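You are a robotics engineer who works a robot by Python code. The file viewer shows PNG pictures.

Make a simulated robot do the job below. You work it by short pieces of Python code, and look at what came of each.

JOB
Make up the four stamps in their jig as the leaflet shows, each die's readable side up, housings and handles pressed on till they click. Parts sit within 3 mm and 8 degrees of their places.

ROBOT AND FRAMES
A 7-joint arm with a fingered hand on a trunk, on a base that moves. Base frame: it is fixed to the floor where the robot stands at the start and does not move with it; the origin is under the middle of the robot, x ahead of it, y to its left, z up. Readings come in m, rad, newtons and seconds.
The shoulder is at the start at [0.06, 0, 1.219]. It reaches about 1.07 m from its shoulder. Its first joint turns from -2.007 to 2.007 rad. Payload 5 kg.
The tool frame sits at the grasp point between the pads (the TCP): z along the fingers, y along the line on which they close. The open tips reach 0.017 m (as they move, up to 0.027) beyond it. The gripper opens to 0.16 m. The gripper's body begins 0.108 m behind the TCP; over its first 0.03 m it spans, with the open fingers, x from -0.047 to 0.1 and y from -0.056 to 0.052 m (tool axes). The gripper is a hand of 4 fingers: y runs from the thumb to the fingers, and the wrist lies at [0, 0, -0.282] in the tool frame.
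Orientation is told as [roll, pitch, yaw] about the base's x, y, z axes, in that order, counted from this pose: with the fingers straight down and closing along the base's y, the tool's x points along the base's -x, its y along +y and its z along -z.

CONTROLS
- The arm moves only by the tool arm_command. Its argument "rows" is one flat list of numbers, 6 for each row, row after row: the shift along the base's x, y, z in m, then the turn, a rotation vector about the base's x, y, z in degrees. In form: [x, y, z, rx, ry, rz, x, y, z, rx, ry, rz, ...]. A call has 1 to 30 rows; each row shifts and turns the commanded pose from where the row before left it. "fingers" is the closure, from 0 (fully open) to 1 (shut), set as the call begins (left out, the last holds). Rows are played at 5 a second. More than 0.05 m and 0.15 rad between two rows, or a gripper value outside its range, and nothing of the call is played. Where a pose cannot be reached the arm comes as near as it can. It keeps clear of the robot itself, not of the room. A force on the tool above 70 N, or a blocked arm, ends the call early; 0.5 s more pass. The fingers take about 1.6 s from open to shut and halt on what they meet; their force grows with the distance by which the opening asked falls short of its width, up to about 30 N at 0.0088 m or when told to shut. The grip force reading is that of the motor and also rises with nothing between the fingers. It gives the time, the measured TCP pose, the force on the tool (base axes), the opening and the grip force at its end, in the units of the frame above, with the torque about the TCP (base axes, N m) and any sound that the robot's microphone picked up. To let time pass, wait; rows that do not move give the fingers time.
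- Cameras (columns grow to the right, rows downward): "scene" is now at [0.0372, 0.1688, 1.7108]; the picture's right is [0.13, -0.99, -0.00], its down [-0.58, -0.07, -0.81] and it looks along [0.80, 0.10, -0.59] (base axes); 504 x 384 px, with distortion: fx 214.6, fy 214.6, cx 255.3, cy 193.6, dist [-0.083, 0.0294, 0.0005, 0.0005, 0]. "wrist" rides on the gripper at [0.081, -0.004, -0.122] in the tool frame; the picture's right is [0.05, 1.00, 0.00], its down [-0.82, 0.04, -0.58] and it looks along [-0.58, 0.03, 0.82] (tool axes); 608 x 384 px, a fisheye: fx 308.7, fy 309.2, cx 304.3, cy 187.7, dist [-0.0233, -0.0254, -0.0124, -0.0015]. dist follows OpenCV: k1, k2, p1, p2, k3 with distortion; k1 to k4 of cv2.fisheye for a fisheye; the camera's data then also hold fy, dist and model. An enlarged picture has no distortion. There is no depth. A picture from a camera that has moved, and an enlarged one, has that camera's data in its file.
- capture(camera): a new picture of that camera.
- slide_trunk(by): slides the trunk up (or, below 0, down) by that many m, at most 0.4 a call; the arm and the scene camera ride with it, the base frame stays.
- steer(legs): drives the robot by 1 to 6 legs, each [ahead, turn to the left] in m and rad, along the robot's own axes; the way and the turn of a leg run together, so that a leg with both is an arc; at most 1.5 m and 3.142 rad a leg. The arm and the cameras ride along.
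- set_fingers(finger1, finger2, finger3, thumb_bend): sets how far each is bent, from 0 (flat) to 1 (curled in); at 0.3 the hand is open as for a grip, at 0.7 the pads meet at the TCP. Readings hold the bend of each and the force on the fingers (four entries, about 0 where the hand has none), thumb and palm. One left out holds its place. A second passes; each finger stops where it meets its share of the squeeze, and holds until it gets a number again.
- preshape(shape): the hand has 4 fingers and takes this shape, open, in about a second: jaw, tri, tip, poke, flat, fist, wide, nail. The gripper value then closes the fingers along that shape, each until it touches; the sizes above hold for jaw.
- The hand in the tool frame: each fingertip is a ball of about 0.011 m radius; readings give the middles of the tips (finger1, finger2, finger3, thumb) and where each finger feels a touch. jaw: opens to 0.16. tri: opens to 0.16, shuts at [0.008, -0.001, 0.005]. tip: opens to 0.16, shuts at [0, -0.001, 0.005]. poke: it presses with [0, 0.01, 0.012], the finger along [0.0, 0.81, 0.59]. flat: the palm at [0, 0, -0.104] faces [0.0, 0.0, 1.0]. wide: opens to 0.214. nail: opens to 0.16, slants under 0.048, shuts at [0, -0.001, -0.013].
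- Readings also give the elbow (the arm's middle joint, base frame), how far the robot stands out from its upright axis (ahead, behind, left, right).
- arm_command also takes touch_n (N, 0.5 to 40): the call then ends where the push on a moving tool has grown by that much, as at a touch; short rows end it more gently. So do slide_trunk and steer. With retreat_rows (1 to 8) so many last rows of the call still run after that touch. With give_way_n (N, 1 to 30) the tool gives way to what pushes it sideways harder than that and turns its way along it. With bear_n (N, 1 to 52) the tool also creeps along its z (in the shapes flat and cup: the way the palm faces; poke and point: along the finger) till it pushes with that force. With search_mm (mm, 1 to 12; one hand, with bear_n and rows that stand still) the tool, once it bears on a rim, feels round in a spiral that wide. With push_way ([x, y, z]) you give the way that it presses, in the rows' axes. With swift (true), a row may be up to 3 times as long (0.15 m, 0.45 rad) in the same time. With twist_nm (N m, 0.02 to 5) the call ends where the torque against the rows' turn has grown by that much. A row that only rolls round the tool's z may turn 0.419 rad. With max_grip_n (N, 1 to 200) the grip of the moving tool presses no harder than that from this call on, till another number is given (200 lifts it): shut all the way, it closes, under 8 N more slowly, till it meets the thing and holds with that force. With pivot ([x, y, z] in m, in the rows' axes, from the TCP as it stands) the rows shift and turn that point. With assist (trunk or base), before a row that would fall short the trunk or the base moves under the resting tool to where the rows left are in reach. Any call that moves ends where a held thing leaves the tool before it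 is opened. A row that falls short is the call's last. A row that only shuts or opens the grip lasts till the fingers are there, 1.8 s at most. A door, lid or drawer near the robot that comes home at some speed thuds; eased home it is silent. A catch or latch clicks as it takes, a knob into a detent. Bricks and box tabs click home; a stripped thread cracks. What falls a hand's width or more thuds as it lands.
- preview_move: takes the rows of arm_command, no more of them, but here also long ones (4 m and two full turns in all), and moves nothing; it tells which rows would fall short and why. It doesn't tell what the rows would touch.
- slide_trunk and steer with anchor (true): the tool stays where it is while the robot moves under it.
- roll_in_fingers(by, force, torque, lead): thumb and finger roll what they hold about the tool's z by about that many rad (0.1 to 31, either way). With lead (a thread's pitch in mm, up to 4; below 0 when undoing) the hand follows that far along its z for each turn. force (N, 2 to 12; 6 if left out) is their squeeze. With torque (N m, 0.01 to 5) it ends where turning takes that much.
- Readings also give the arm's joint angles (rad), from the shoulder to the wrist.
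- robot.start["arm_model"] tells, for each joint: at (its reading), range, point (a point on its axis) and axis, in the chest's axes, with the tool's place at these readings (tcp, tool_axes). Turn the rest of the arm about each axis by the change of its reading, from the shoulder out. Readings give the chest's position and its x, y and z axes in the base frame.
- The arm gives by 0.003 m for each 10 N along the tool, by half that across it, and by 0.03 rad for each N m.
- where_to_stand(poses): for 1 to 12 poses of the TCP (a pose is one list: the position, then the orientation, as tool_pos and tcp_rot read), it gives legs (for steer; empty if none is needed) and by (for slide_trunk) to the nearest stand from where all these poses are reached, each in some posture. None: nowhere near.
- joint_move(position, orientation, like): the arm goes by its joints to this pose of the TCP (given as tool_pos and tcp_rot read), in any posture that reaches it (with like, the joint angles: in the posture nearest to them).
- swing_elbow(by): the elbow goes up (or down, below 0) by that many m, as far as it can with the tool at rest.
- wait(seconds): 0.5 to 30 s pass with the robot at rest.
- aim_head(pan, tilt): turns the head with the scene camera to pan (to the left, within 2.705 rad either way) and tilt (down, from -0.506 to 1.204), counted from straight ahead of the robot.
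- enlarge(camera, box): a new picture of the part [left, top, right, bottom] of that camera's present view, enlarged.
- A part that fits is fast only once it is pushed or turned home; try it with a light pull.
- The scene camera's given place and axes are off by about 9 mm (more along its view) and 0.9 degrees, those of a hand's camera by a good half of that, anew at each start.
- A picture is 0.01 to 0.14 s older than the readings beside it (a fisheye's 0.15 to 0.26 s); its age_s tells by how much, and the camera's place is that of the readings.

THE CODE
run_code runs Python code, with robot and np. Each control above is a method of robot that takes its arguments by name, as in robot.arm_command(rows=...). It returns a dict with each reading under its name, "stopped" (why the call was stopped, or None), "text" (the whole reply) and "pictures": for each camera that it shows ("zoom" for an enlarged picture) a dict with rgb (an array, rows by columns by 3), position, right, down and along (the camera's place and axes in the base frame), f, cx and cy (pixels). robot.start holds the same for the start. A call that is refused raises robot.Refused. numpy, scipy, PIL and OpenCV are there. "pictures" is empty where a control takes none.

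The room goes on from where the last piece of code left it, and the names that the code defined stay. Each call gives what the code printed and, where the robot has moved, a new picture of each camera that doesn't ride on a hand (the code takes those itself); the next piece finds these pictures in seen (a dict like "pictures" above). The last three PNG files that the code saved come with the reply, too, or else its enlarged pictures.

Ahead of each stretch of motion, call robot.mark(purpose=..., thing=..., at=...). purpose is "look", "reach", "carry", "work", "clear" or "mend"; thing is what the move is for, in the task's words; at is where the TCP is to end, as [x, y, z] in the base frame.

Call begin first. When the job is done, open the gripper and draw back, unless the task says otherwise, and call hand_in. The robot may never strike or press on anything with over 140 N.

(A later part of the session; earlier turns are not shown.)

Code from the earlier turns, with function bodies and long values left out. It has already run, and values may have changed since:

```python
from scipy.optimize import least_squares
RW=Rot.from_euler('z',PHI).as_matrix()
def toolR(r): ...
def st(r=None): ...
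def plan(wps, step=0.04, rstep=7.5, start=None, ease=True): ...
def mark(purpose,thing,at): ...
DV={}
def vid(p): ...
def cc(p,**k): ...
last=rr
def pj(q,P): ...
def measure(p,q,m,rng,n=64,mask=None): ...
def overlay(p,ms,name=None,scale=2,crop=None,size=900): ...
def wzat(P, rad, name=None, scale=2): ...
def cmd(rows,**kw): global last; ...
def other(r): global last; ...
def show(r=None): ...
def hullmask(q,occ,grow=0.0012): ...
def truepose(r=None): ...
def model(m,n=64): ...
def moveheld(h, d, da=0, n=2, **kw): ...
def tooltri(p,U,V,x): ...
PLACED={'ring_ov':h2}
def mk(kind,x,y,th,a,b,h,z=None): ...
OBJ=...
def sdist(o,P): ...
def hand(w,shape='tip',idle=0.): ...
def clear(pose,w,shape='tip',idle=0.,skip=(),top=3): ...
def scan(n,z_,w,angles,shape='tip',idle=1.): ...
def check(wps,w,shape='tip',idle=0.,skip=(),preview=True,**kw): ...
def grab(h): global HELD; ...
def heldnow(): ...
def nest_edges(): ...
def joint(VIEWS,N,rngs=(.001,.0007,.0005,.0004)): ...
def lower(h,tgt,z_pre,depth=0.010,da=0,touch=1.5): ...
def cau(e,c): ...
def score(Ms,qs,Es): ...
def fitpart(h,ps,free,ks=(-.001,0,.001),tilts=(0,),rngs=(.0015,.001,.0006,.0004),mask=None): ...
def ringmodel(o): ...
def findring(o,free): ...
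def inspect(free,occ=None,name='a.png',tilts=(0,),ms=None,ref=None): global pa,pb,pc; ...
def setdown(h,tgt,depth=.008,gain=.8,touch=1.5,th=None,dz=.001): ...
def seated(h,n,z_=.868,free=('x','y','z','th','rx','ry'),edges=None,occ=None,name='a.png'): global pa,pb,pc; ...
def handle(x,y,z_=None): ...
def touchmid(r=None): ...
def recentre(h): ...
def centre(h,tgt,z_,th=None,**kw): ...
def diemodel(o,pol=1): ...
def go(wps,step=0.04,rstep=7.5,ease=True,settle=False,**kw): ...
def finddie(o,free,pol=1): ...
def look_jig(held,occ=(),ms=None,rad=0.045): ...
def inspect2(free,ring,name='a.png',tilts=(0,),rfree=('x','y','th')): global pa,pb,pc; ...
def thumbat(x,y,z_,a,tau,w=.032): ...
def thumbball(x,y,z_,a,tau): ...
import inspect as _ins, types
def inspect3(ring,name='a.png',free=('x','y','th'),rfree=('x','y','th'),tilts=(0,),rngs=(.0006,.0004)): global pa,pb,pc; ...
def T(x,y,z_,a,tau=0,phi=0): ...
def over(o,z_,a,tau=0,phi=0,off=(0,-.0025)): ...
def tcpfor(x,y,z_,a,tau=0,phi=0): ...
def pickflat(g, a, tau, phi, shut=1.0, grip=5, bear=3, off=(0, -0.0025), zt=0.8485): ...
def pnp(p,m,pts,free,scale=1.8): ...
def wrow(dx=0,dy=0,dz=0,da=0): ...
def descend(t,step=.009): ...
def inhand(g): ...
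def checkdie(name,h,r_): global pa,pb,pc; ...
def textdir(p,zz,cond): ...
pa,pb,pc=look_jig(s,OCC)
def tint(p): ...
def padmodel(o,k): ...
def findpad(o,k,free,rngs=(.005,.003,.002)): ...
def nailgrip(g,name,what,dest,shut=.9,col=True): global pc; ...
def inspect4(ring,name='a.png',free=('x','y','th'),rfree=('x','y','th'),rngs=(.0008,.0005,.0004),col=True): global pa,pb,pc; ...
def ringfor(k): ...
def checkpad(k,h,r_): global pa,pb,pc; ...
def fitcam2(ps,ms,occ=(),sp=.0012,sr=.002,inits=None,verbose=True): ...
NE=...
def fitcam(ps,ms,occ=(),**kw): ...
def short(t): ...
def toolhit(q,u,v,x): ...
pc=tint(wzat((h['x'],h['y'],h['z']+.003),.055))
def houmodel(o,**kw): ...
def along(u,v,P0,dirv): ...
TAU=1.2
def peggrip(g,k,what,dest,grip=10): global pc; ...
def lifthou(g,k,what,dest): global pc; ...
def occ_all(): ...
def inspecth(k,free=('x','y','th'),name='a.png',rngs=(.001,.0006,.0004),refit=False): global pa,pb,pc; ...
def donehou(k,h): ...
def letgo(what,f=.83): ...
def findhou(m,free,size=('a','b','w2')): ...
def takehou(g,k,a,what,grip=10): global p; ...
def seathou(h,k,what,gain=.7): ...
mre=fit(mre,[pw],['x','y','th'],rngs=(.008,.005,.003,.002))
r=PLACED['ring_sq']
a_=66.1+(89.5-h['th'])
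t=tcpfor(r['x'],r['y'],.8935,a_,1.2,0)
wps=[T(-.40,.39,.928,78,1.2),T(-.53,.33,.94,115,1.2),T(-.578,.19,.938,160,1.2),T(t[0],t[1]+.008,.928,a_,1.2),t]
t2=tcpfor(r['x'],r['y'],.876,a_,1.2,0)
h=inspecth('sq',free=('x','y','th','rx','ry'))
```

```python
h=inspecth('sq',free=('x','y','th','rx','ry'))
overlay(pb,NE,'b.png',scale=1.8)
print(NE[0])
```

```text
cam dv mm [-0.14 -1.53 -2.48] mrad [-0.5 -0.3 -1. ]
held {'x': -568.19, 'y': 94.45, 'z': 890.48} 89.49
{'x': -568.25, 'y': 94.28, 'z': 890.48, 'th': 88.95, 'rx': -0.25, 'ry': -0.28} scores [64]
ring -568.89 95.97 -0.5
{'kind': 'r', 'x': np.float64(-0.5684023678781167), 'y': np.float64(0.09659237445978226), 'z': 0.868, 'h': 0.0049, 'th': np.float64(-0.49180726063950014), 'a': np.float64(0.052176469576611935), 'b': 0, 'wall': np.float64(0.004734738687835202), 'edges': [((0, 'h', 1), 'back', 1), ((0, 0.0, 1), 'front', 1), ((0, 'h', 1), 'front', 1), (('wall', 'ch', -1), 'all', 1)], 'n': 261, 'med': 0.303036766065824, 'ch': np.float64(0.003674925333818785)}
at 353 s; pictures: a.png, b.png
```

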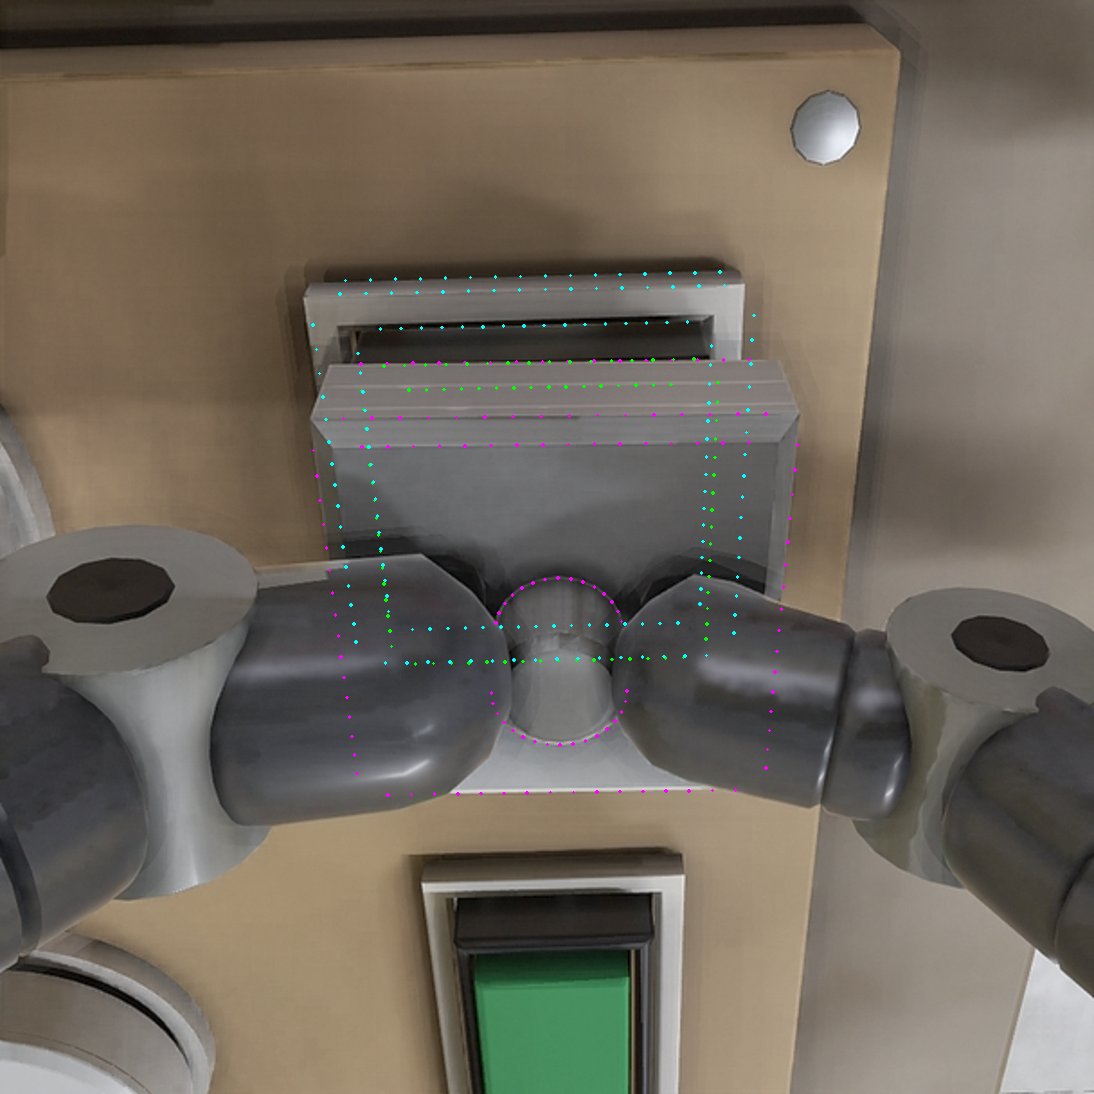

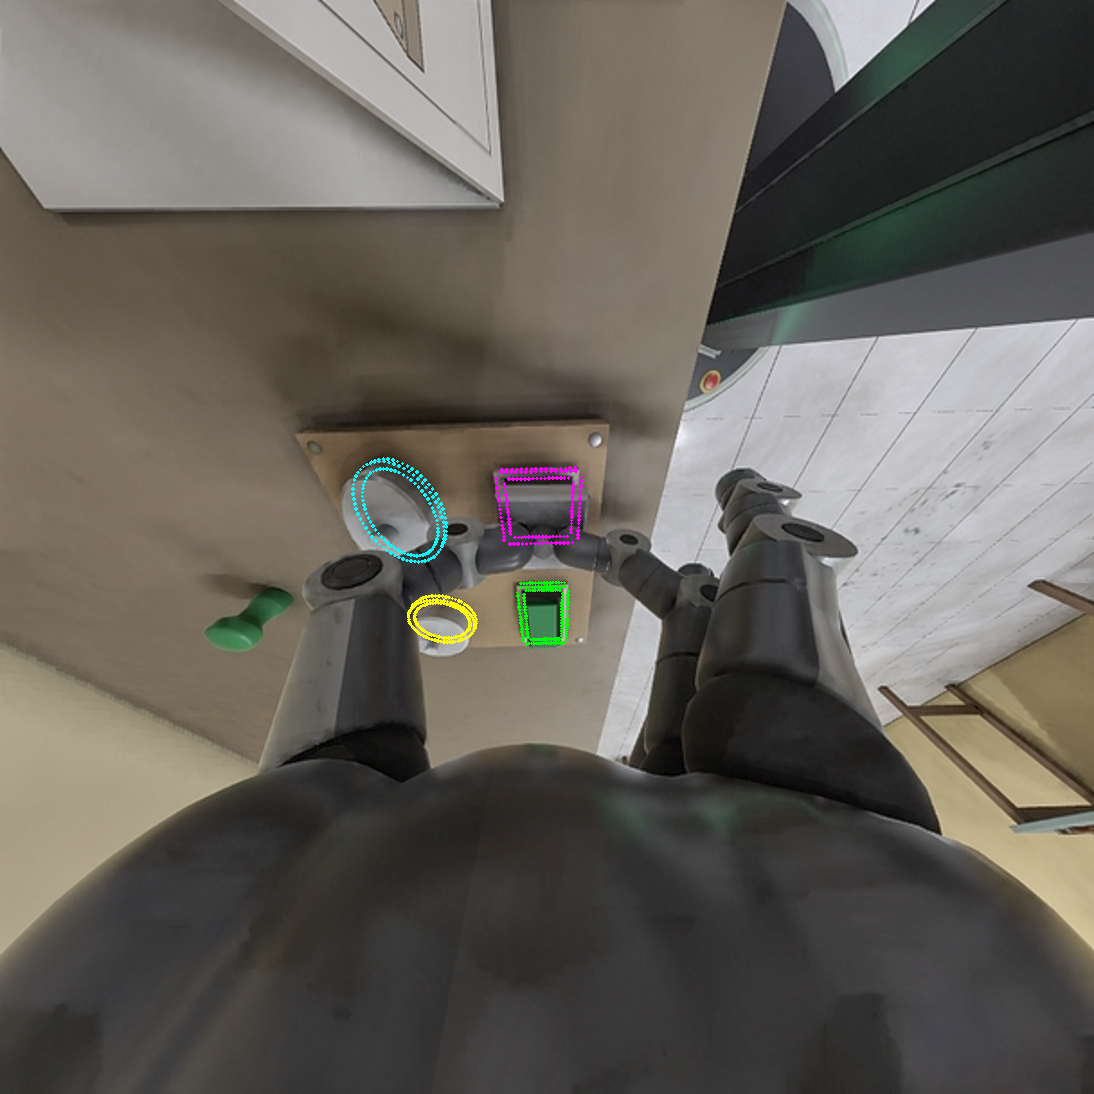

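```python
pd=wzat((-.60,.096,.875),.075); 
dv=fitcam([pd],NE,[dict(h,h=.016)]+occ_all())
overlay(pd,[NE[0],NE[1],ringfor('re')],'b.png',scale=2.2)
```

```text
cam dv mm [ 0.34 -1.19 -1.04] mrad [-0.2  0.  -0.4]
at 353 s; pictures: b.png
```

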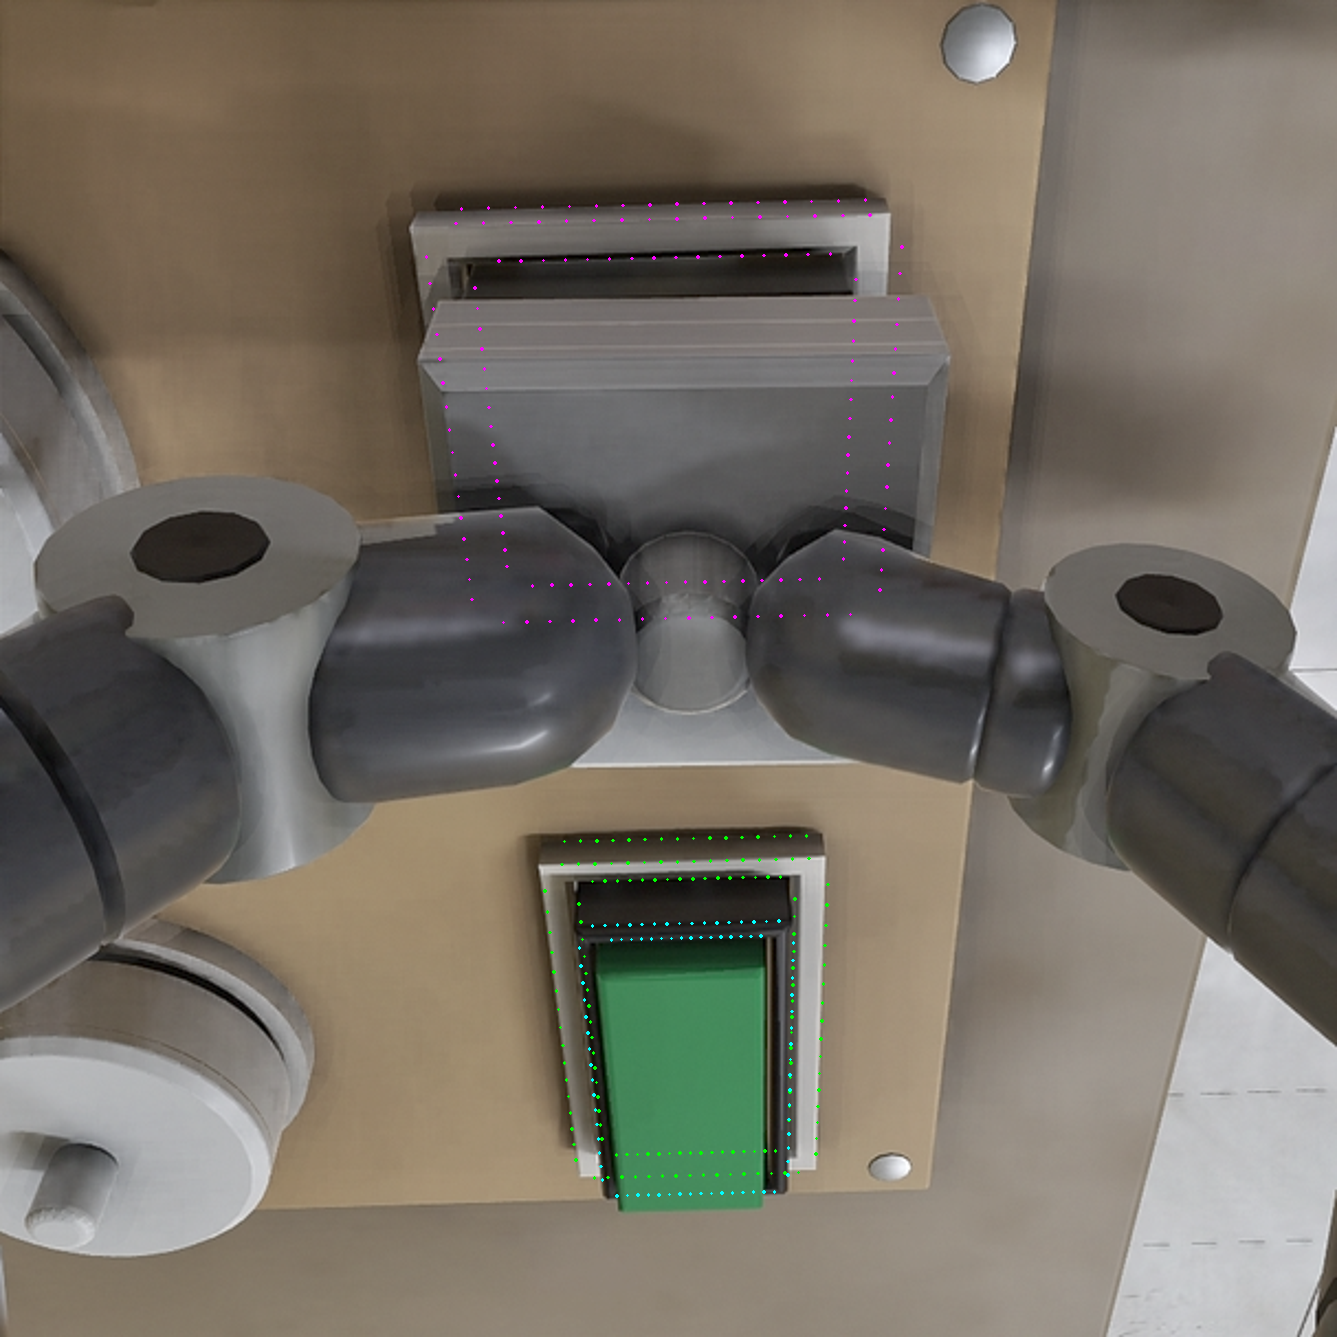

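```python
print(NE[1]); 
def corner(m,sx,sy,z_):
    a=m['a']/2; b=(m['b'] or m['a'])/2; c,s=np.cos(np.radians(m['th'])),np.sin(np.radians(m['th']))
    return np.array([m['x']+c*sx*a-s*sy*b,m['y']+s*sx*a+c*sy*b,m['z']+z_])
PP=np.array([corner(NE[0],1,1,.0049),corner(NE[0],1,-1,.0049),corner(NE[1],1,1,.0049),corner(NE[1],1,-1,.0049),corner(NE[1],-1,1,.0049),corner(NE[1],-1,-1,.0049)])
UV=np.array([[411.5,226.5],[890.5,213],[540,865],[826,856],[581,1176],[816,1168]])
print(pj(cc(pd),PP)*2.2, pd['rgb'].shape)
```

```text
{'kind': 'r', 'x': np.float64(-0.6756289618670186), 'y': np.float64(0.09750862598872839), 'z': 0.868, 'h': 0.0049, 'th': np.float64(-0.49180726063950014), 'a': np.float64(0.07616504147658634), 'b': np.float64(0.0420968656839129), 'wall': np.float64(0.004734738687835202), 'edges': [((0, 'h', 1), 'back', 1), ((0, 0.0, 1), 'front', 1), ((0, 'h', 1), 'front', 1), (('wall', 'ch', -1), 'all', 1)], 'n': 175, 'med': 0.09080927045123696, 'ch': np.float64(0.003674925333818785)}
[[ 420.953   223.1549]
 [ 902.8639  212.904 ]
 [ 540.9988  863.9899]
 [ 827.9775  857.0353]
 [ 576.7982 1177.176 ]
 [ 814.0757 1171.0827]] (608, 608, 3)
at 353 s; pictures: none, as the robot has not moved
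```

```python
def camfrom(p,PP,UV,scale,sp=.002,sr=.006):
    U=UV/scale-.5; sc=np.r_[[sp]*3,[sr]*3]; d_=np.r_[0,0,-.0013,0,0,0]
    s=least_squares(lambda x:np.r_[(pj(cc(p,dv=x*sc),PP)-U).ravel()/.5,x-d_/sc],d_/sc); dv=s.x*sc
    print('dv',np.round(dv[:3]@RW*1e3,2),np.round(dv[3:]@RW*1e3,1),'res',np.round(s.fun[:len(PP)*2]*.5,1)); DV[vid(p)]=dv; return dv
camfrom(pd,PP,UV,2.2)
hn=heldnow(); print({k_:round(float(hn[k_])*1e3,2) for k_ in 'xyz'})
h=fitpart(hn,[pc],['x','y','th','rx','ry'],ks=(0,),rngs=(.001,.0006,.0004))
overlay(pc,[h,ringfor('sq'),NE[0]],'a.png',scale=1.8)
```

```text
dv [ 0.6  -2.28 -0.45] [-0.2  1.1 -9.9] res [-0.1  0.4  0.3 -0.1 -0.  -0.3 -0.1 -0.3 -0.4  0.   0.3  0.3]
{'x': -567.47, 'y': 93.71, 'z': 892.5}
{'x': -567.54, 'y': 93.53, 'z': 892.5, 'th': 88.46, 'rx': -0.31, 'ry': -0.19} scores [65]
at 353 s; pictures: a.png
```

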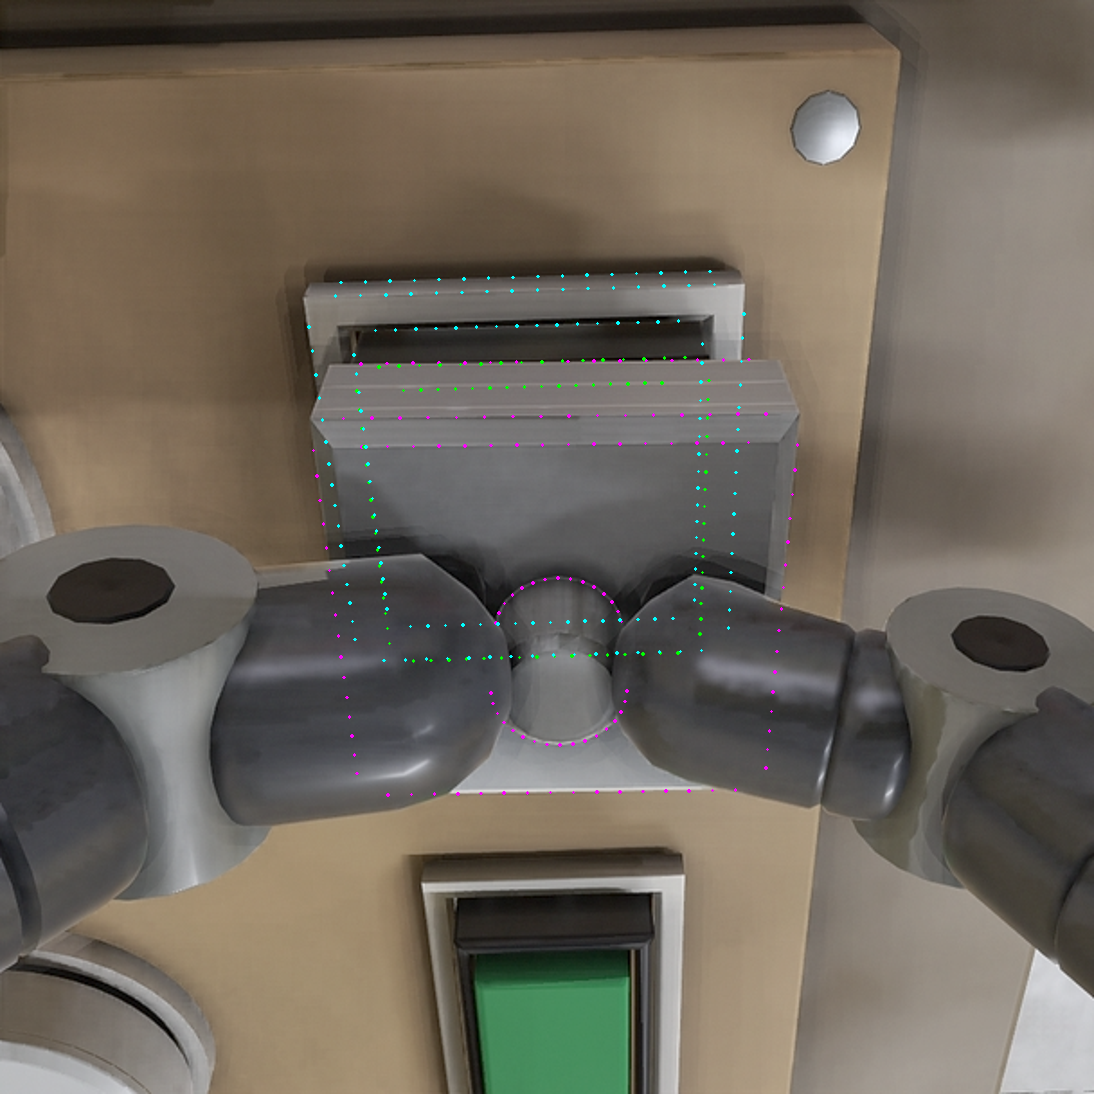

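```python
D0=DV[vid(pd)].copy()
def fitcam3(ps,ms,occ=(),sp=.0012,sr=.003,verbose=False):
    v=vid(ps[0]); sc=np.r_[[sp]*3,[sr]*3]; E=[model(m) for m in ms]; tx=toolR(ps[0]['r'])[:,0]; ty=toolR(ps[0]['r'])[:,1]; d_=D0.copy()
    def run(dv,rngs):
        for rng in rngs:
            Ms=[]
            for p in ps:
                q=cc(p,dv=dv); mk_=hullmask(q,occ); Ms.append([measure(p,q,m,rng,mask=mk_) for m in ms])
            def f(x):
                out=[]
                for p,Mp in zip(ps,Ms):
                    q=cc(p,dv=x*sc); ii_=[(e[k][0][ii],tg,nn,w) for e,M in zip(E,Mp) for k,ii,tg,nn,w in M if len(ii)]
                    if ii_:
                        P,tg,nn,w=[np.concatenate(c) for c in zip(*ii_)]; out.append(cau(((pj(q,P)-tg)*nn).sum(1),max(.7,rng*700))*w*0.5)
                return np.concatenate(out+[x-d_/sc])
            s=least_squares(f,dv/sc,max_nfev=8); dv=s.x*sc
        return dv,score(Ms,[cc(p,dv=dv) for p in ps],E)-2*((s.x-d_/sc)**2).sum()
    C=[run(d_+np.r_[tx*k+ty*j,0,0,0]+np.r_[0,0,z_,0,0,0],(.001,.0007,.0005)) for k in (-.0012,0,.0012) for j in (-.001,0,.001) for z_ in (-.0008,.0008)]
    dv,sc_=max(C,key=lambda c:c[1]); DV[v]=dv; return dv
def fitcam(ps,ms,occ=(),**kw):
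    dv=fitcam3(ps,ms,occ); print('cam dv mm',np.round(dv[:3]@RW*1e3,2),'mrad',np.round(dv[3:]@RW*1e3,1)); return dv
r=PLACED['ring_sq']; grab(h); d=.85*np.array([r['x']-h['x'],r['y']-h['y']])
da=.9*((r['th']-h['th']+45)%90-45)
cmd([wrow(d[0],d[1],-.0015,da)]+[wrow(dz=-.003)]*2+[wrow(dz=-.0015)]*9,touch_n=2)
h=inspecth('sq',free=('x','y','th','rx','ry'))
```

```text
in hand [  1.2331   0.5584 -12.7059] [ -0.3072  -0.9165 -86.7472]
t 355.5 | p [-0.5676  0.0986  0.8911] e [ 0.6 -0.   6.5] rpy [  1.2   0.  176.5] F [ 0.8  0.8 -0.2] w 0.0106 grip 5.6
   tips [0.0004, 0.0166, -0.0112] [-0.0001, -0.0148, -0.0144] idle [0.0296, 0.0985, 0.0016] ff [0.0, 4.1, 0.0, 0.0, 4.8, 0.1] q [-0.281, 0.997, 0.883, 2.321, -1.702, 0.81, -1.255] elbow [-0.32  0.19  1.47] chest z 1.2814
   >> touch: [-, [-0.0019, 0.0094, -0.0119], -, [-0.0009, -0.0064, -0.0115]]
   >> heard: snap
   >> stopped in row 10: the force on the tool changed by as much as was asked; the commanded pose now lies on the row's line, as far along as the tool got
cam dv mm [-0.17 -2.64 -0.97] mrad [ 0.7  0.2 -5.9]
held {'x': -569.06, 'y': 95.23, 'z': 877.43} 89.41
{'x': -568.53, 'y': 95.37, 'z': 877.43, 'th': 89.27, 'rx': -0.39, 'ry': -1.41} scores [65]
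ring -568.89 95.97 -0.5
at 355 s; pictures: scene, a.png
```

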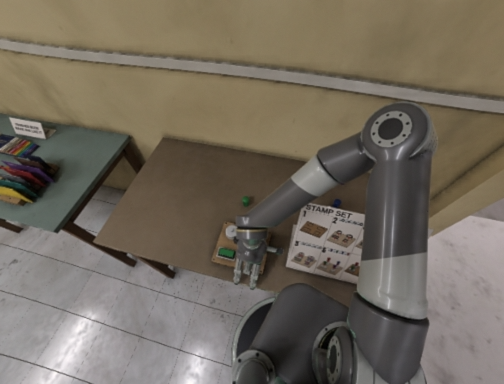

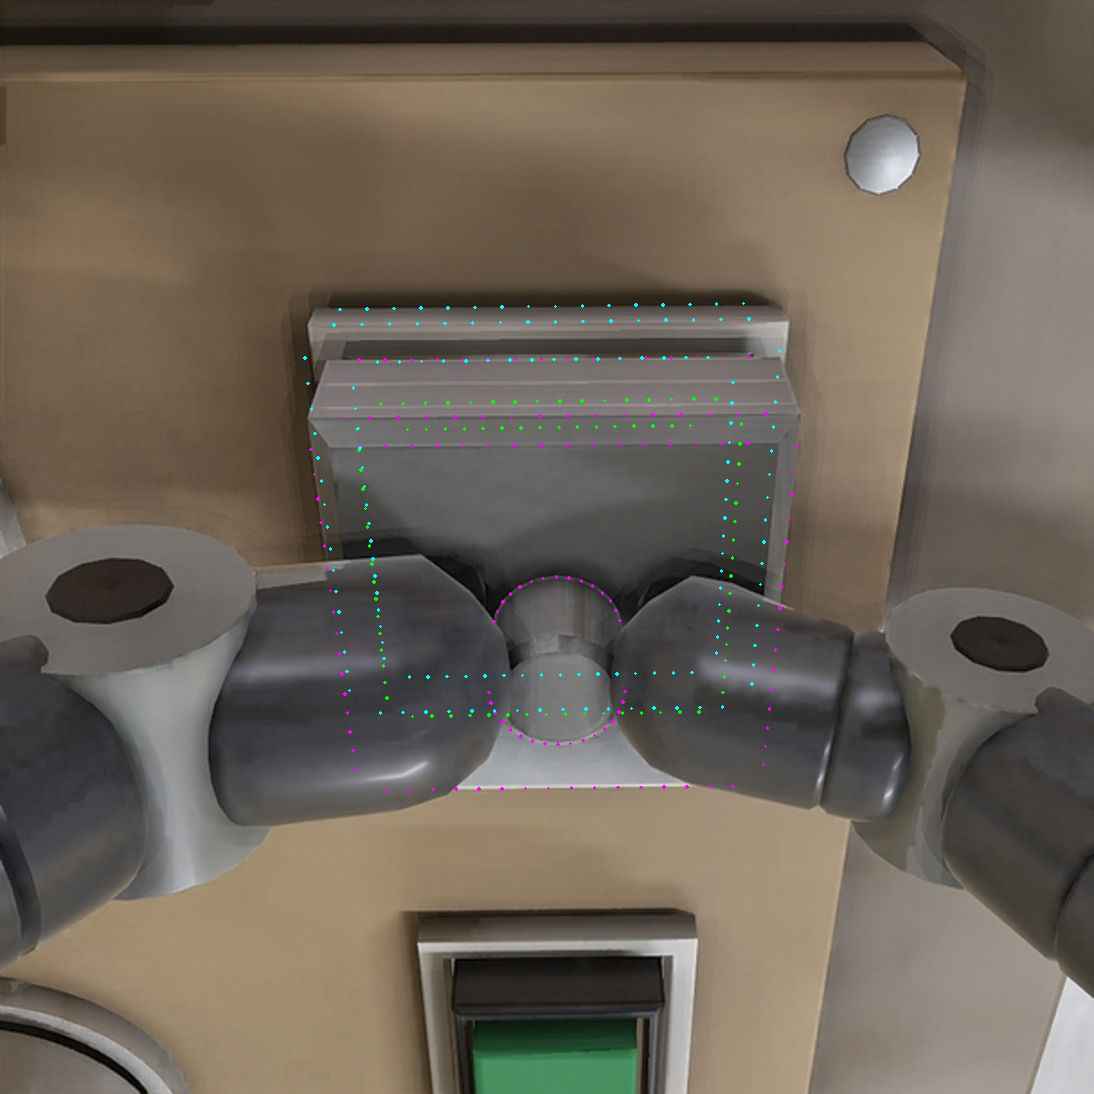

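```python
mark('work','square housing',(r['x'],r['y'],.888)); grab(h)
cmd([[0]*6]*4,bear_n=14)
h=inspecth('sq',free=('x','y','z','th','rx','ry'),rngs=(.002,.001,.0006,.0004))
```

```text
in hand [  0.7073   0.3845 -12.7023] [ -1.4865  -0.7915 -86.8982]
t 356.6 | p [-0.5683  0.0985  0.89  ] e [-1.8 -0.2 -2.1] rpy [  1.2  -0.1 176.5] F [ 3.8  1.  13.3] w 0.0124 grip 9.6
   tips [-0.0002, 0.0166, -0.013] [-0.0002, -0.0142, -0.0155] idle [0.0299, 0.0949, 0.0043] ff [0.1, 11.4, 0.0, 0.0, 15.1, 0.0] q [-0.286, 1.0, 0.876, 2.321, -1.712, 0.806, -1.244] elbow [-0.32  0.19  1.47] chest z 1.2806
   >> mean force: [-2.17, -2.77, 10.28]
   >> touch: [-, [-0.001, 0.0121, -0.009], -, [0.0006, -0.0097, -0.0081]]
cam dv mm [ 0.82 -2.43 -1.98] mrad [ 0.   0.1 -7.7]
held {'x': -568.26, 'y': 95.47, 'z': 875.37} 89.16
{'x': -568.35, 'y': 95.3, 'z': 877.07, 'th': 89.1, 'rx': -0.51, 'ry': -0.35} scores [61]
ring -568.89 95.97 -0.5
at 357 s; pictures: scene, a.png
```

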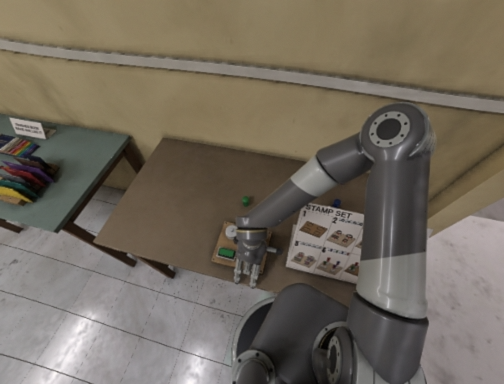

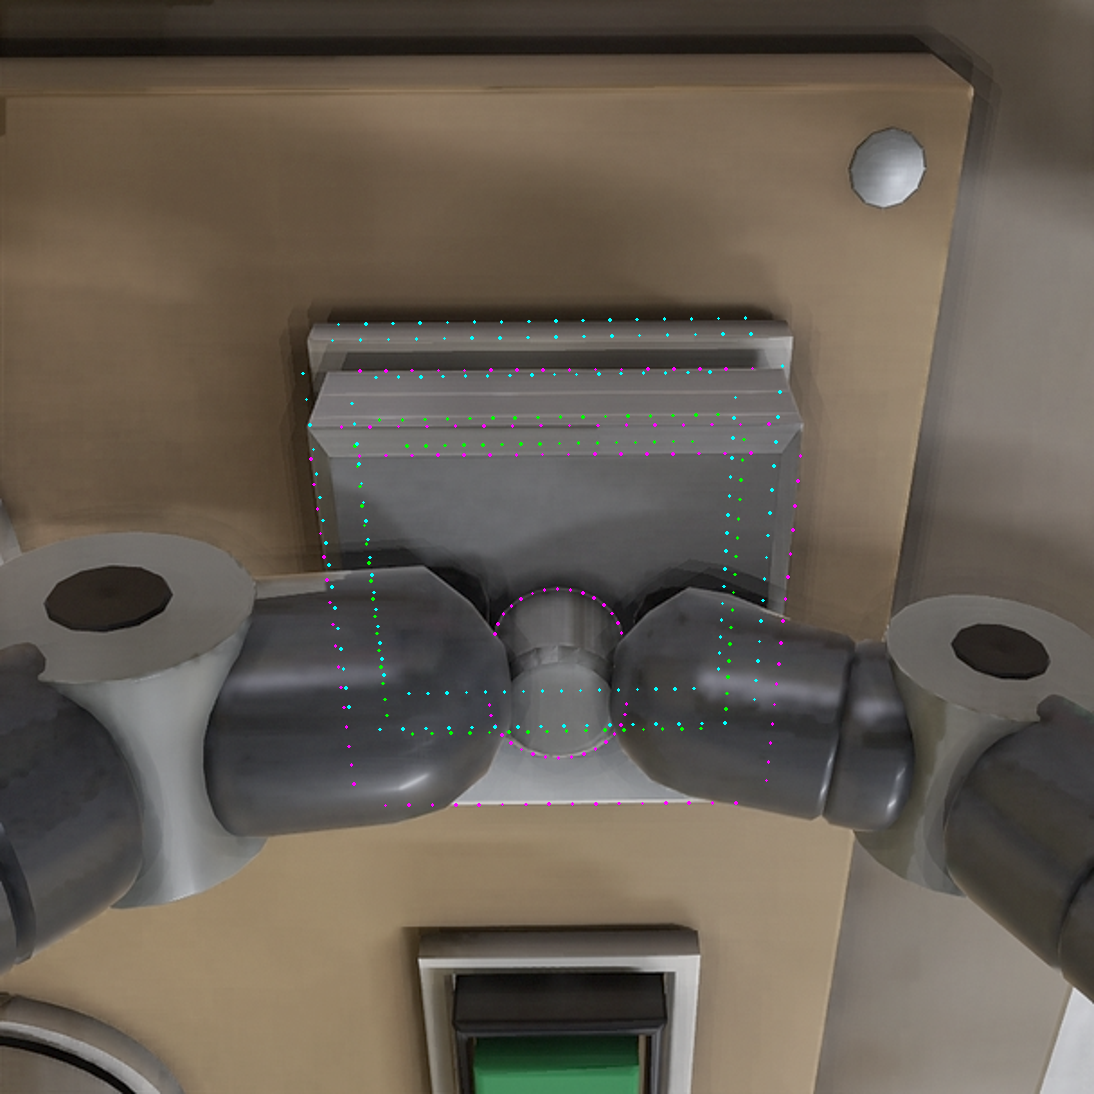

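```python
donehou('sq',h)
print(mre, OBJ['hou_re'], OBJ['peg_re'])
r=PLACED['ring_re']
for a in (75,90,105,120,135,150,165,180):
    print(a,clear(T(r['x'],r['y'],.8885,a,1.2),.008,'nail',.2,('top_re','ring_re','nest_re'),3),clear(T(r['x'],r['y'],.8885,a,1.2),.024,'nail',0,('top_re','ring_re','nest_re'),2),'| pick',clear(T(mre['x'],mre['y'],.865,a+15,1.2),.024,'nail',0,('hou_re','peg_re'),3))
```

```text
{'kind': 'r', 'x': -0.34165250438948147, 'y': 0.5467043059944897, 'th': 14.553341556718383, 'a': 0.0716, 'b': 0.0376, 'h': 0.014, 'z': 0.8508, 'rx': 0.0, 'ry': 0.0, 'w1': 0.0021, 'h1': 0.016, 'w2': 0.008, 'h2': 0.0268, 'edges': [((0, 0.0, 1), 'front', 1), ((0, 'h', 1), 'back', 1), ((0, 'h', 1), 'front', 0), (('w1', 'h1', 1), 'front', 0), (('w2', 'h1', 1, 0), 'front', 0), (('w2', 'h2', 1, 0), 'back', 1)], 'n': 140, 'med': 0.3206655995342549} {'kind': 'r', 'x': -0.34165250438948147, 'y': 0.5467043059944897, 'th': 14.553341556718383, 'a': 0.0716, 'b': 0.0376, 'h': 0.016, 'z': 0.85} {'kind': 'e', 'x': -0.34165250438948147, 'y': 0.5467043059944897, 'th': 0, 'a': 0.012, 'b': 0, 'h': 0.029, 'z': 0.85}
75 [(20.3, 'jig', 'finger'), (28.9, 'done_sq', 'thumb'), (34.0, 'dpeg_sq', 'thumb')] [(20.5, 'jig', 'finger'), (24.3, 'done_sq', 'thumb')] | pick [(29.7, 'han_sq', 'thumb'), (52.3, 'wall', 'body'), (83.4, 'han_ov', 'thumb')]
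90 [(20.3, 'jig', 'finger'), (27.7, 'done_sq', 'thumb'), (30.6, 'dpeg_sq', 'thumb')] [(20.5, 'jig', 'finger'), (23.1, 'done_sq', 'thumb')] | pick [(23.7, 'han_sq', 'thumb'), (53.5, 'wall', 'body'), (81.7, 'han_ov', 'cam')]
105 [(20.3, 'jig', 'finger'), (29.2, 'done_sq', 'thumb'), (35.3, 'dpeg_sq', 'thumb')] [(20.5, 'jig', 'finger'), (24.7, 'done_sq', 'thumb')] | pick [(27.5, 'han_sq', 'thumb'), (58.8, 'wall', 'body'), (76.3, 'han_ov', 'cam')]
120 [(20.3, 'jig', 'finger'), (33.4, 'done_sq', 'thumb'), (42.1, 'ring_sq', 'thumb')] [(20.5, 'jig', 'finger'), (29.4, 'done_sq', 'thumb')] | pick [(39.6, 'han_sq', 'thumb'), (67.8, 'wall', 'thumb'), (77.1, 'han_ov', 'cam')]
135 [(20.3, 'jig', 'finger'), (33.1, 'done_ro', 'thumb'), (40.5, 'ring_ro', 'thumb')] [(20.5, 'jig', 'finger'), (31.1, 'done_ro', 'thumb')] | pick [(56.0, 'wall', 'thumb'), (56.4, 'han_sq', 'thumb'), (79.3, 'han_ov', 'idle')]
150 [(20.3, 'jig', 'finger'), (24.5, 'done_ro', 'thumb'), (32.7, 'ring_ro', 'thumb')] [(20.4, 'done_ro', 'thumb'), (20.5, 'jig', 'finger')] | pick [(48.6, 'wall', 'thumb'), (55.9, 'han_ov', 'idle'), (73.8, 'han_sq', 'thumb')]
165 [(18.4, 'done_ro', 'thumb'), (20.3, 'jig', 'finger'), (27.0, 'dpeg_ro', 'thumb')] [(12.7, 'done_ro', 'thumb'), (20.5, 'jig', 'finger')] | pick [(29.1, 'han_ov', 'idle'), (46.0, 'wall', 'thumb'), (71.6, 'han_sq', 'cam')]
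180 [(15.9, 'done_ro', 'thumb'), (20.3, 'jig', 'finger'), (22.3, 'dpeg_ro', 'thumb')] [(9.7, 'done_ro', 'thumb'), (19.2, 'dpeg_ro', 'thumb')] | pick [(-1.5, 'han_ov', 'idle'), (48.6, 'wall', 'thumb'), (69.2, 'han_sq', 'cam')]
at 357 s; pictures: none, as the robot has not moved
```

```python
letgo('square housing',.83)
t=over(mre,.896,135,TAU,0,off=(0,-.0018))
wps=[T(-.572,.17,.942,170,1.2),T(-.545,.33,.945,152,1.2),T(-.42,.50,.93,138,1.2),t]
check(wps,.026,'nail',0,step=.045)
```

```text
t 358.3 | p [-0.5685  0.0985  0.9125] e [-0.5 -0.1 -6. ] rpy [  1.2  -0.  176.5] F [0.1 0.6 0.1] w 0.0275 grip 0.1
   tips [0.001, 0.0237, -0.0115] [-0.0005, -0.0261, -0.0143] idle [0.0303, 0.1207, -0.0117] ff [0.0, 0.0, 0.0, 0.1, 0.0, 0.1] q [-0.253, 0.946, 0.932, 2.339, -1.628, 0.822, -1.309] elbow [-0.31  0.18  1.49] chest z 1.2812
15 rows; [('dpeg_sq', (12.5, 'finger', [-0.568, 0.098, 0.913, 176.494])), ('done_sq', (20.5, 'finger', [-0.568, 0.098, 0.913, 176.494])), ('peg_re', (22.4, 'thumb', [-0.345, 0.544, 0.897, 135.054])), ('leaf', (25.1, 'cam', [-0.561, 0.265, 0.944, 159.142]))]
every row is in reach
at 358 s; pictures: scene
```

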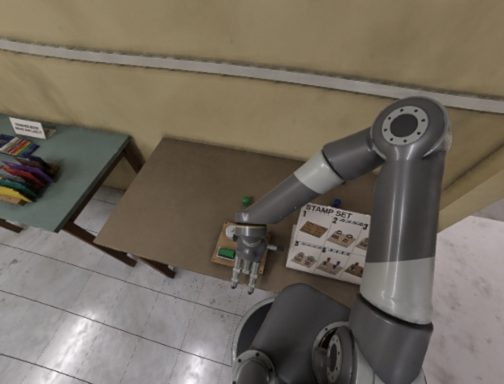

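```python
mark('reach','rectangular housing',(t[0],t[1],.866))
go(wps,step=.045,settle=True,fingers=.85)
g,p=findhou(mre,['x','y','z','th'],size=('w2',))
g_=fitpart(dict(g,z=.8515),[p],['x','y','th','a','b','w2'])
```

```text
t 361.8 | p [-0.3433  0.5463  0.8968] e [-0.9  1.9  1.3] rpy [  1.1  -0.  135.1] F [ 0.4 -0.2 -0.4] w 0.0241 grip 0.1
   tips [0.0, 0.0228, -0.0123] [0.0005, -0.0249, -0.0135] idle [0.0301, 0.1253, -0.0148] ff [0.1, 0.0, 0.0, 0.1, 0.1, 0.0] q [0.019, 1.316, 0.784, 1.094, -1.229, 1.246, -2.238] elbow [-0.21  0.22  1.35] chest z 1.2815
   >> mean force: [-0.15, -0.53, 0.12]
{'x': -339.79, 'y': 548.28, 'z': 853.68, 'th': 14.26, 'rx': 0.0, 'ry': 0.0, 'w2': 7.65} scores [79, 79, 79]
{'x': -340.6, 'y': 549.05, 'z': 851.5, 'th': 14.23, 'rx': 0.0, 'ry': 0.0, 'a': 72.13, 'b': 38.21, 'w2': 7.84} scores [81, 81, 22]
at 362 s; pictures: scene, a.png
```

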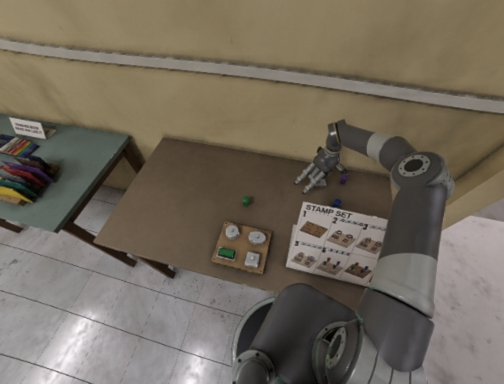

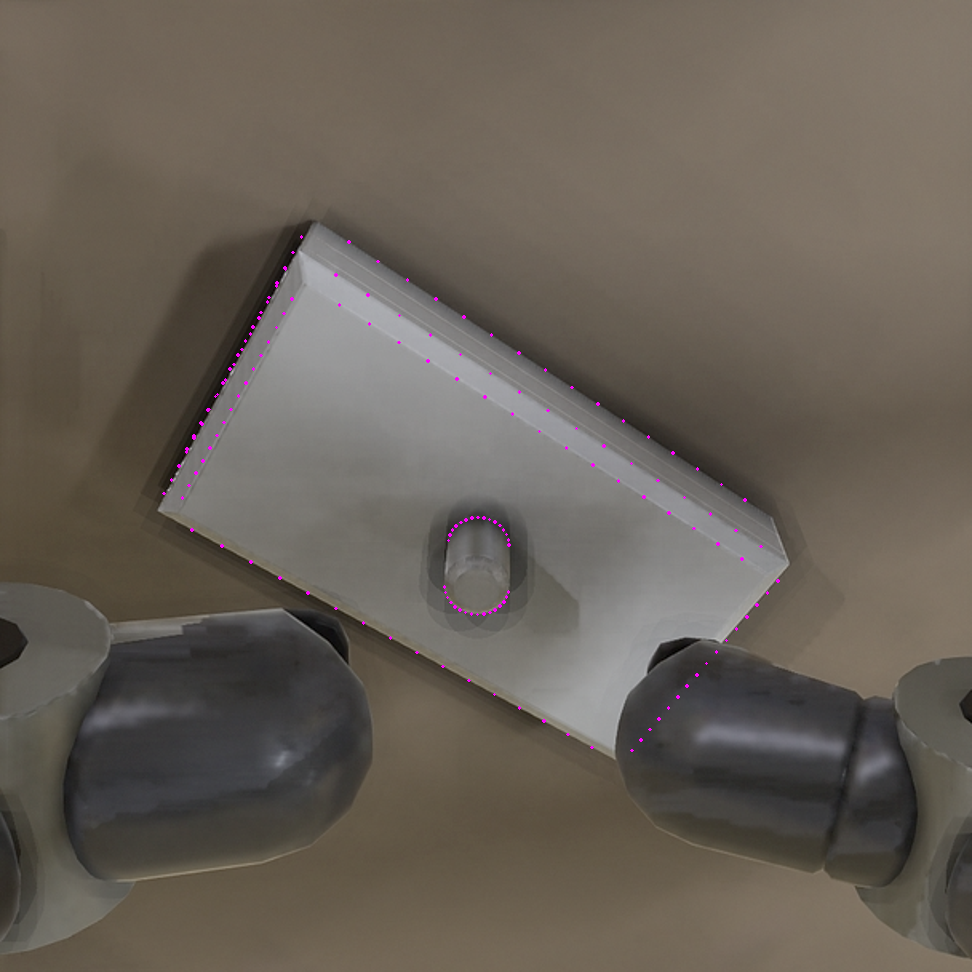

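```python
gr=dict(g_,a=.0721,b=.0381,w2=.008)
def takehou2(g,k,a,what,grip=10,oy=-.0008):
    global p
    t=over(g,.8665+(g['z']-.8512)*.5,a,TAU,0,off=(0,oy))
    rows=plan([(t[0],t[1],t[2]+.012)+t[3:],t],step=.008,ease=False)[0]
    cmd(list(rows)+[wrow(dz=-.001)]*4,touch_n=2)
    if not last['stopped'] or st()[0][2]>.868: print('NO TOUCH OR EARLY'); return None
    p=wzat((g['x'],g['y'],.862),.055); g2=fitpart(g,[p],['x','y','z','th'],rngs=(.003,.002,.001,.0006,.0004)); o=inhand(g2)
    if abs(o[0])>1.8: overlay(p,[g2],'a.png',scale=1.6); print('OFF CENTRE'); return None
    cmd([wrow(dz=.0004),[0]*6,[0]*6,[0]*6],fingers=1.0,max_grip_n=grip)
    if not(last['finger forces'][1]>3 and last['finger forces'][4]>3): print('WEAK GRIP'); return None
    p=wzat((g['x'],g['y'],.862),.055); g2=fitpart(g2,[p],['x','y','z','th'],rngs=(.003,.002,.001,.0006,.0004)); inhand(g2)
    n=PLACED['ring_'+k]
    return lifthou(g2,k,what,(n['x'],n['y'],.889))
h=takehou2(gr,'re',135,'rectangular housing')
```

```text
t 364.5 | p [-0.3415  0.5486  0.8647] e [-0.4  0.1  2. ] rpy [  1.   -0.  135.1] F [0.5 1.  1.6] w 0.0241 grip 0.1
   tips [0.0001, 0.0229, -0.0119] [0.0005, -0.0249, -0.0135] idle [0.0301, 0.1253, -0.0148] ff [0.0, 0.0, 0.0, 0.0, 1.4, 0.0] q [0.003, 1.372, 0.763, 1.056, -1.23, 1.21, -2.234] elbow [-0.21  0.22  1.33] chest z 1.2815
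   >> touch: [-, -, -, [0.0004, -0.0246, -0.0021]]
   >> stopped in row 8: the force on the tool changed by as much as was asked; the commanded pose now lies on the row's line, as far along as the tool got
{'x': -341.06, 'y': 550.35, 'z': 851.6, 'th': 14.46, 'rx': 0.0, 'ry': 0.0} scores [76, 76, 76]
part in hand [  0.9545  -1.7587 -13.0677] turn -120.66856750708506
t 366.4 | p [-0.3414  0.5483  0.8649] e [ 0.2 -0.6 -0.3] rpy [  1.   -0.  135.2] F [-0.1 -0.   0.3] w 0.0047 grip 9.9
   tips [0.0006, 0.0127, -0.0117] [-0.0001, -0.0137, -0.0141] idle [0.0302, 0.1152, -0.0065] ff [0.1, 6.6, 0.0, 0.0, 6.6, 0.0] q [0.005, 1.37, 0.763, 1.059, -1.23, 1.208, -2.232] elbow [-0.21  0.23  1.33] chest z 1.2815
   >> mean force: [0.05, 0.08, 0.49]
   >> touch: [-, [-0.0014, 0.005, -0.0132], -, [-0.0005, -0.0036, -0.0119]]
{'x': -339.69, 'y': 550.22, 'z': 852.17, 'th': 12.27, 'rx': 0.0, 'ry': 0.0} scores [44, 55, 55]
part in hand [  0.1515  -2.7732 -12.7317] turn -122.9045927630367
in hand [  0.1515  -2.7732 -12.7317] [   0.5179   -0.8006 -122.9082]
t 367.7 | p [-0.3413  0.5482  0.8897] e [ 0.3 -0.2 -0.8] rpy [  0.9  -0.  135.2] F [ 0.5 -0.7 -0.7] w 0.0046 grip 10.0
   tips [0.0006, 0.0127, -0.0117] [0.0, -0.0125, -0.015] idle [0.03, 0.0943, 0.0034] ff [0.0, 7.2, 0.1, 0.0, 7.0, 0.0] q [0.01, 1.328, 0.768, 1.08, -1.216, 1.232, -2.243] elbow [-0.21  0.22  1.35] chest z 1.2815
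   >> touch: [-, [-0.0013, 0.0054, -0.0123], -, [-0.0005, -0.0029, -0.0122]]
{'x': -339.71, 'y': 549.89, 'z': 877.34, 'th': 11.71, 'rx': -0.57, 'ry': 0.55} scores [52, 52, 52]
part in hand [  0.0505  -2.5008 -12.2731] turn -123.48201618390307
at 368 s; pictures: scene, a.png
```

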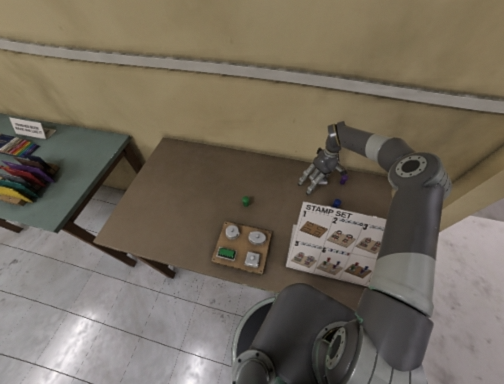

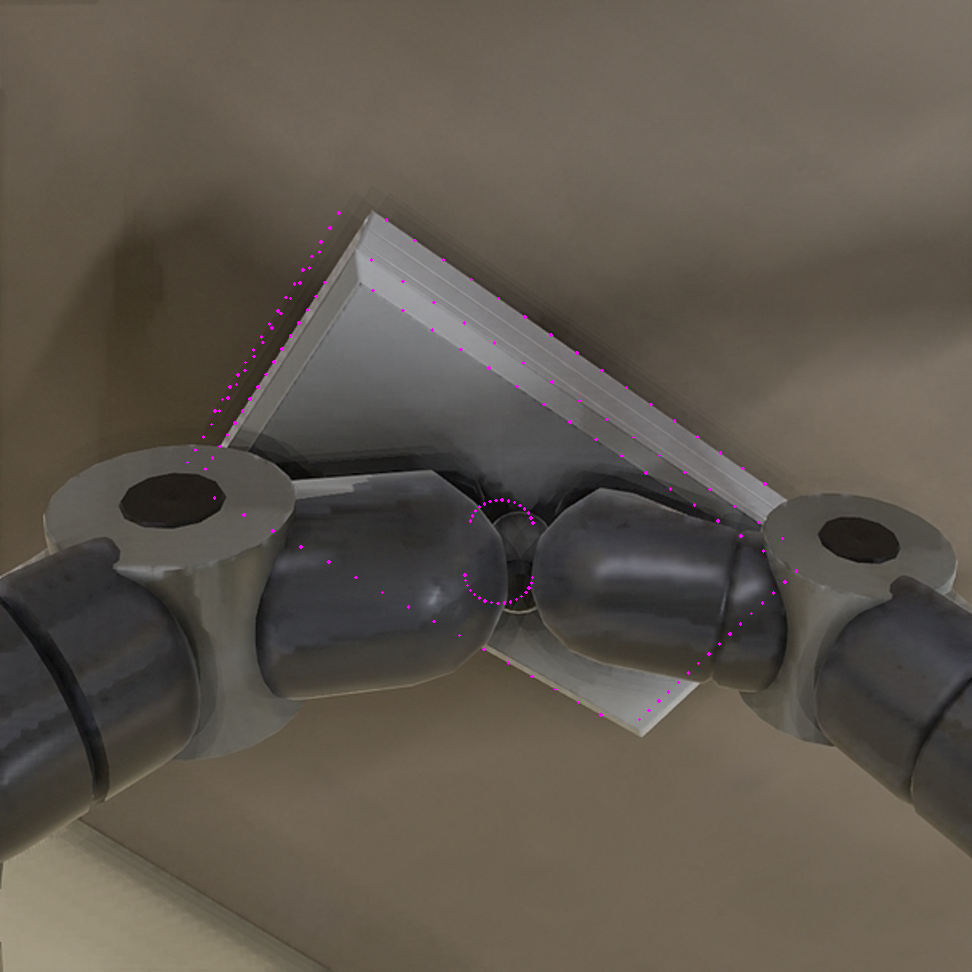

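```python
u=np.array([np.cos(np.radians(12)),np.sin(np.radians(12))])
h=fitpart(dict(h,x=h['x']-.0024*u[0],y=h['y']-.0024*u[1]),[pc],['x','y','z','th','rx','ry'],rngs=(.0008,.0006,.0004)); overlay(pc,[h],'a.png',scale=1.6); inhand(h); grab(h)
r=PLACED['ring_re']; a_=135.2+(r['th']-h['th'])
t=tcpfor(r['x'],r['y'],.8935,a_,1.2,0); print(t)
wps=[T(-.40,.51,.925,134,1.2),T(-.555,.35,.942,129,1.2),T(-.635,.17,.938,124,1.2),T(t[0]+.002,t[1]+.006,.926,a_,1.2),t]
check(wps,.008,'nail',idle=.2,step=.04)
```

```text
{'x': -342.65, 'y': 549.4, 'z': 877.11, 'th': 11.62, 'rx': -0.51, 'ry': 0.36} scores [85, 85, 41]
part in hand [  1.7836  -0.0813 -12.5433] turn -123.56772995510119
in hand [  1.7836  -0.0813 -12.5433] [   0.085    -0.3146 -123.5688]
(np.float64(-0.6740688121709228), np.float64(0.09624132415736669), np.float64(0.9060422639426075), 123.11297938944018, np.float64(-0.6555500616025939), np.float64(1.0051139819606705))
18 rows; [('top_re', (18.8, 'finger', [-0.674, 0.096, 0.906, 123.113])), ('ring_re', (24.3, 'finger', [-0.674, 0.096, 0.906, 123.113])), ('nest_re', (32.8, 'finger', [-0.674, 0.096, 0.906, 123.113])), ('jig', (37.8, 'finger', [-0.674, 0.096, 0.906, 123.113]))]
every row is in reach
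at 368 s; pictures: scene, a.png
```

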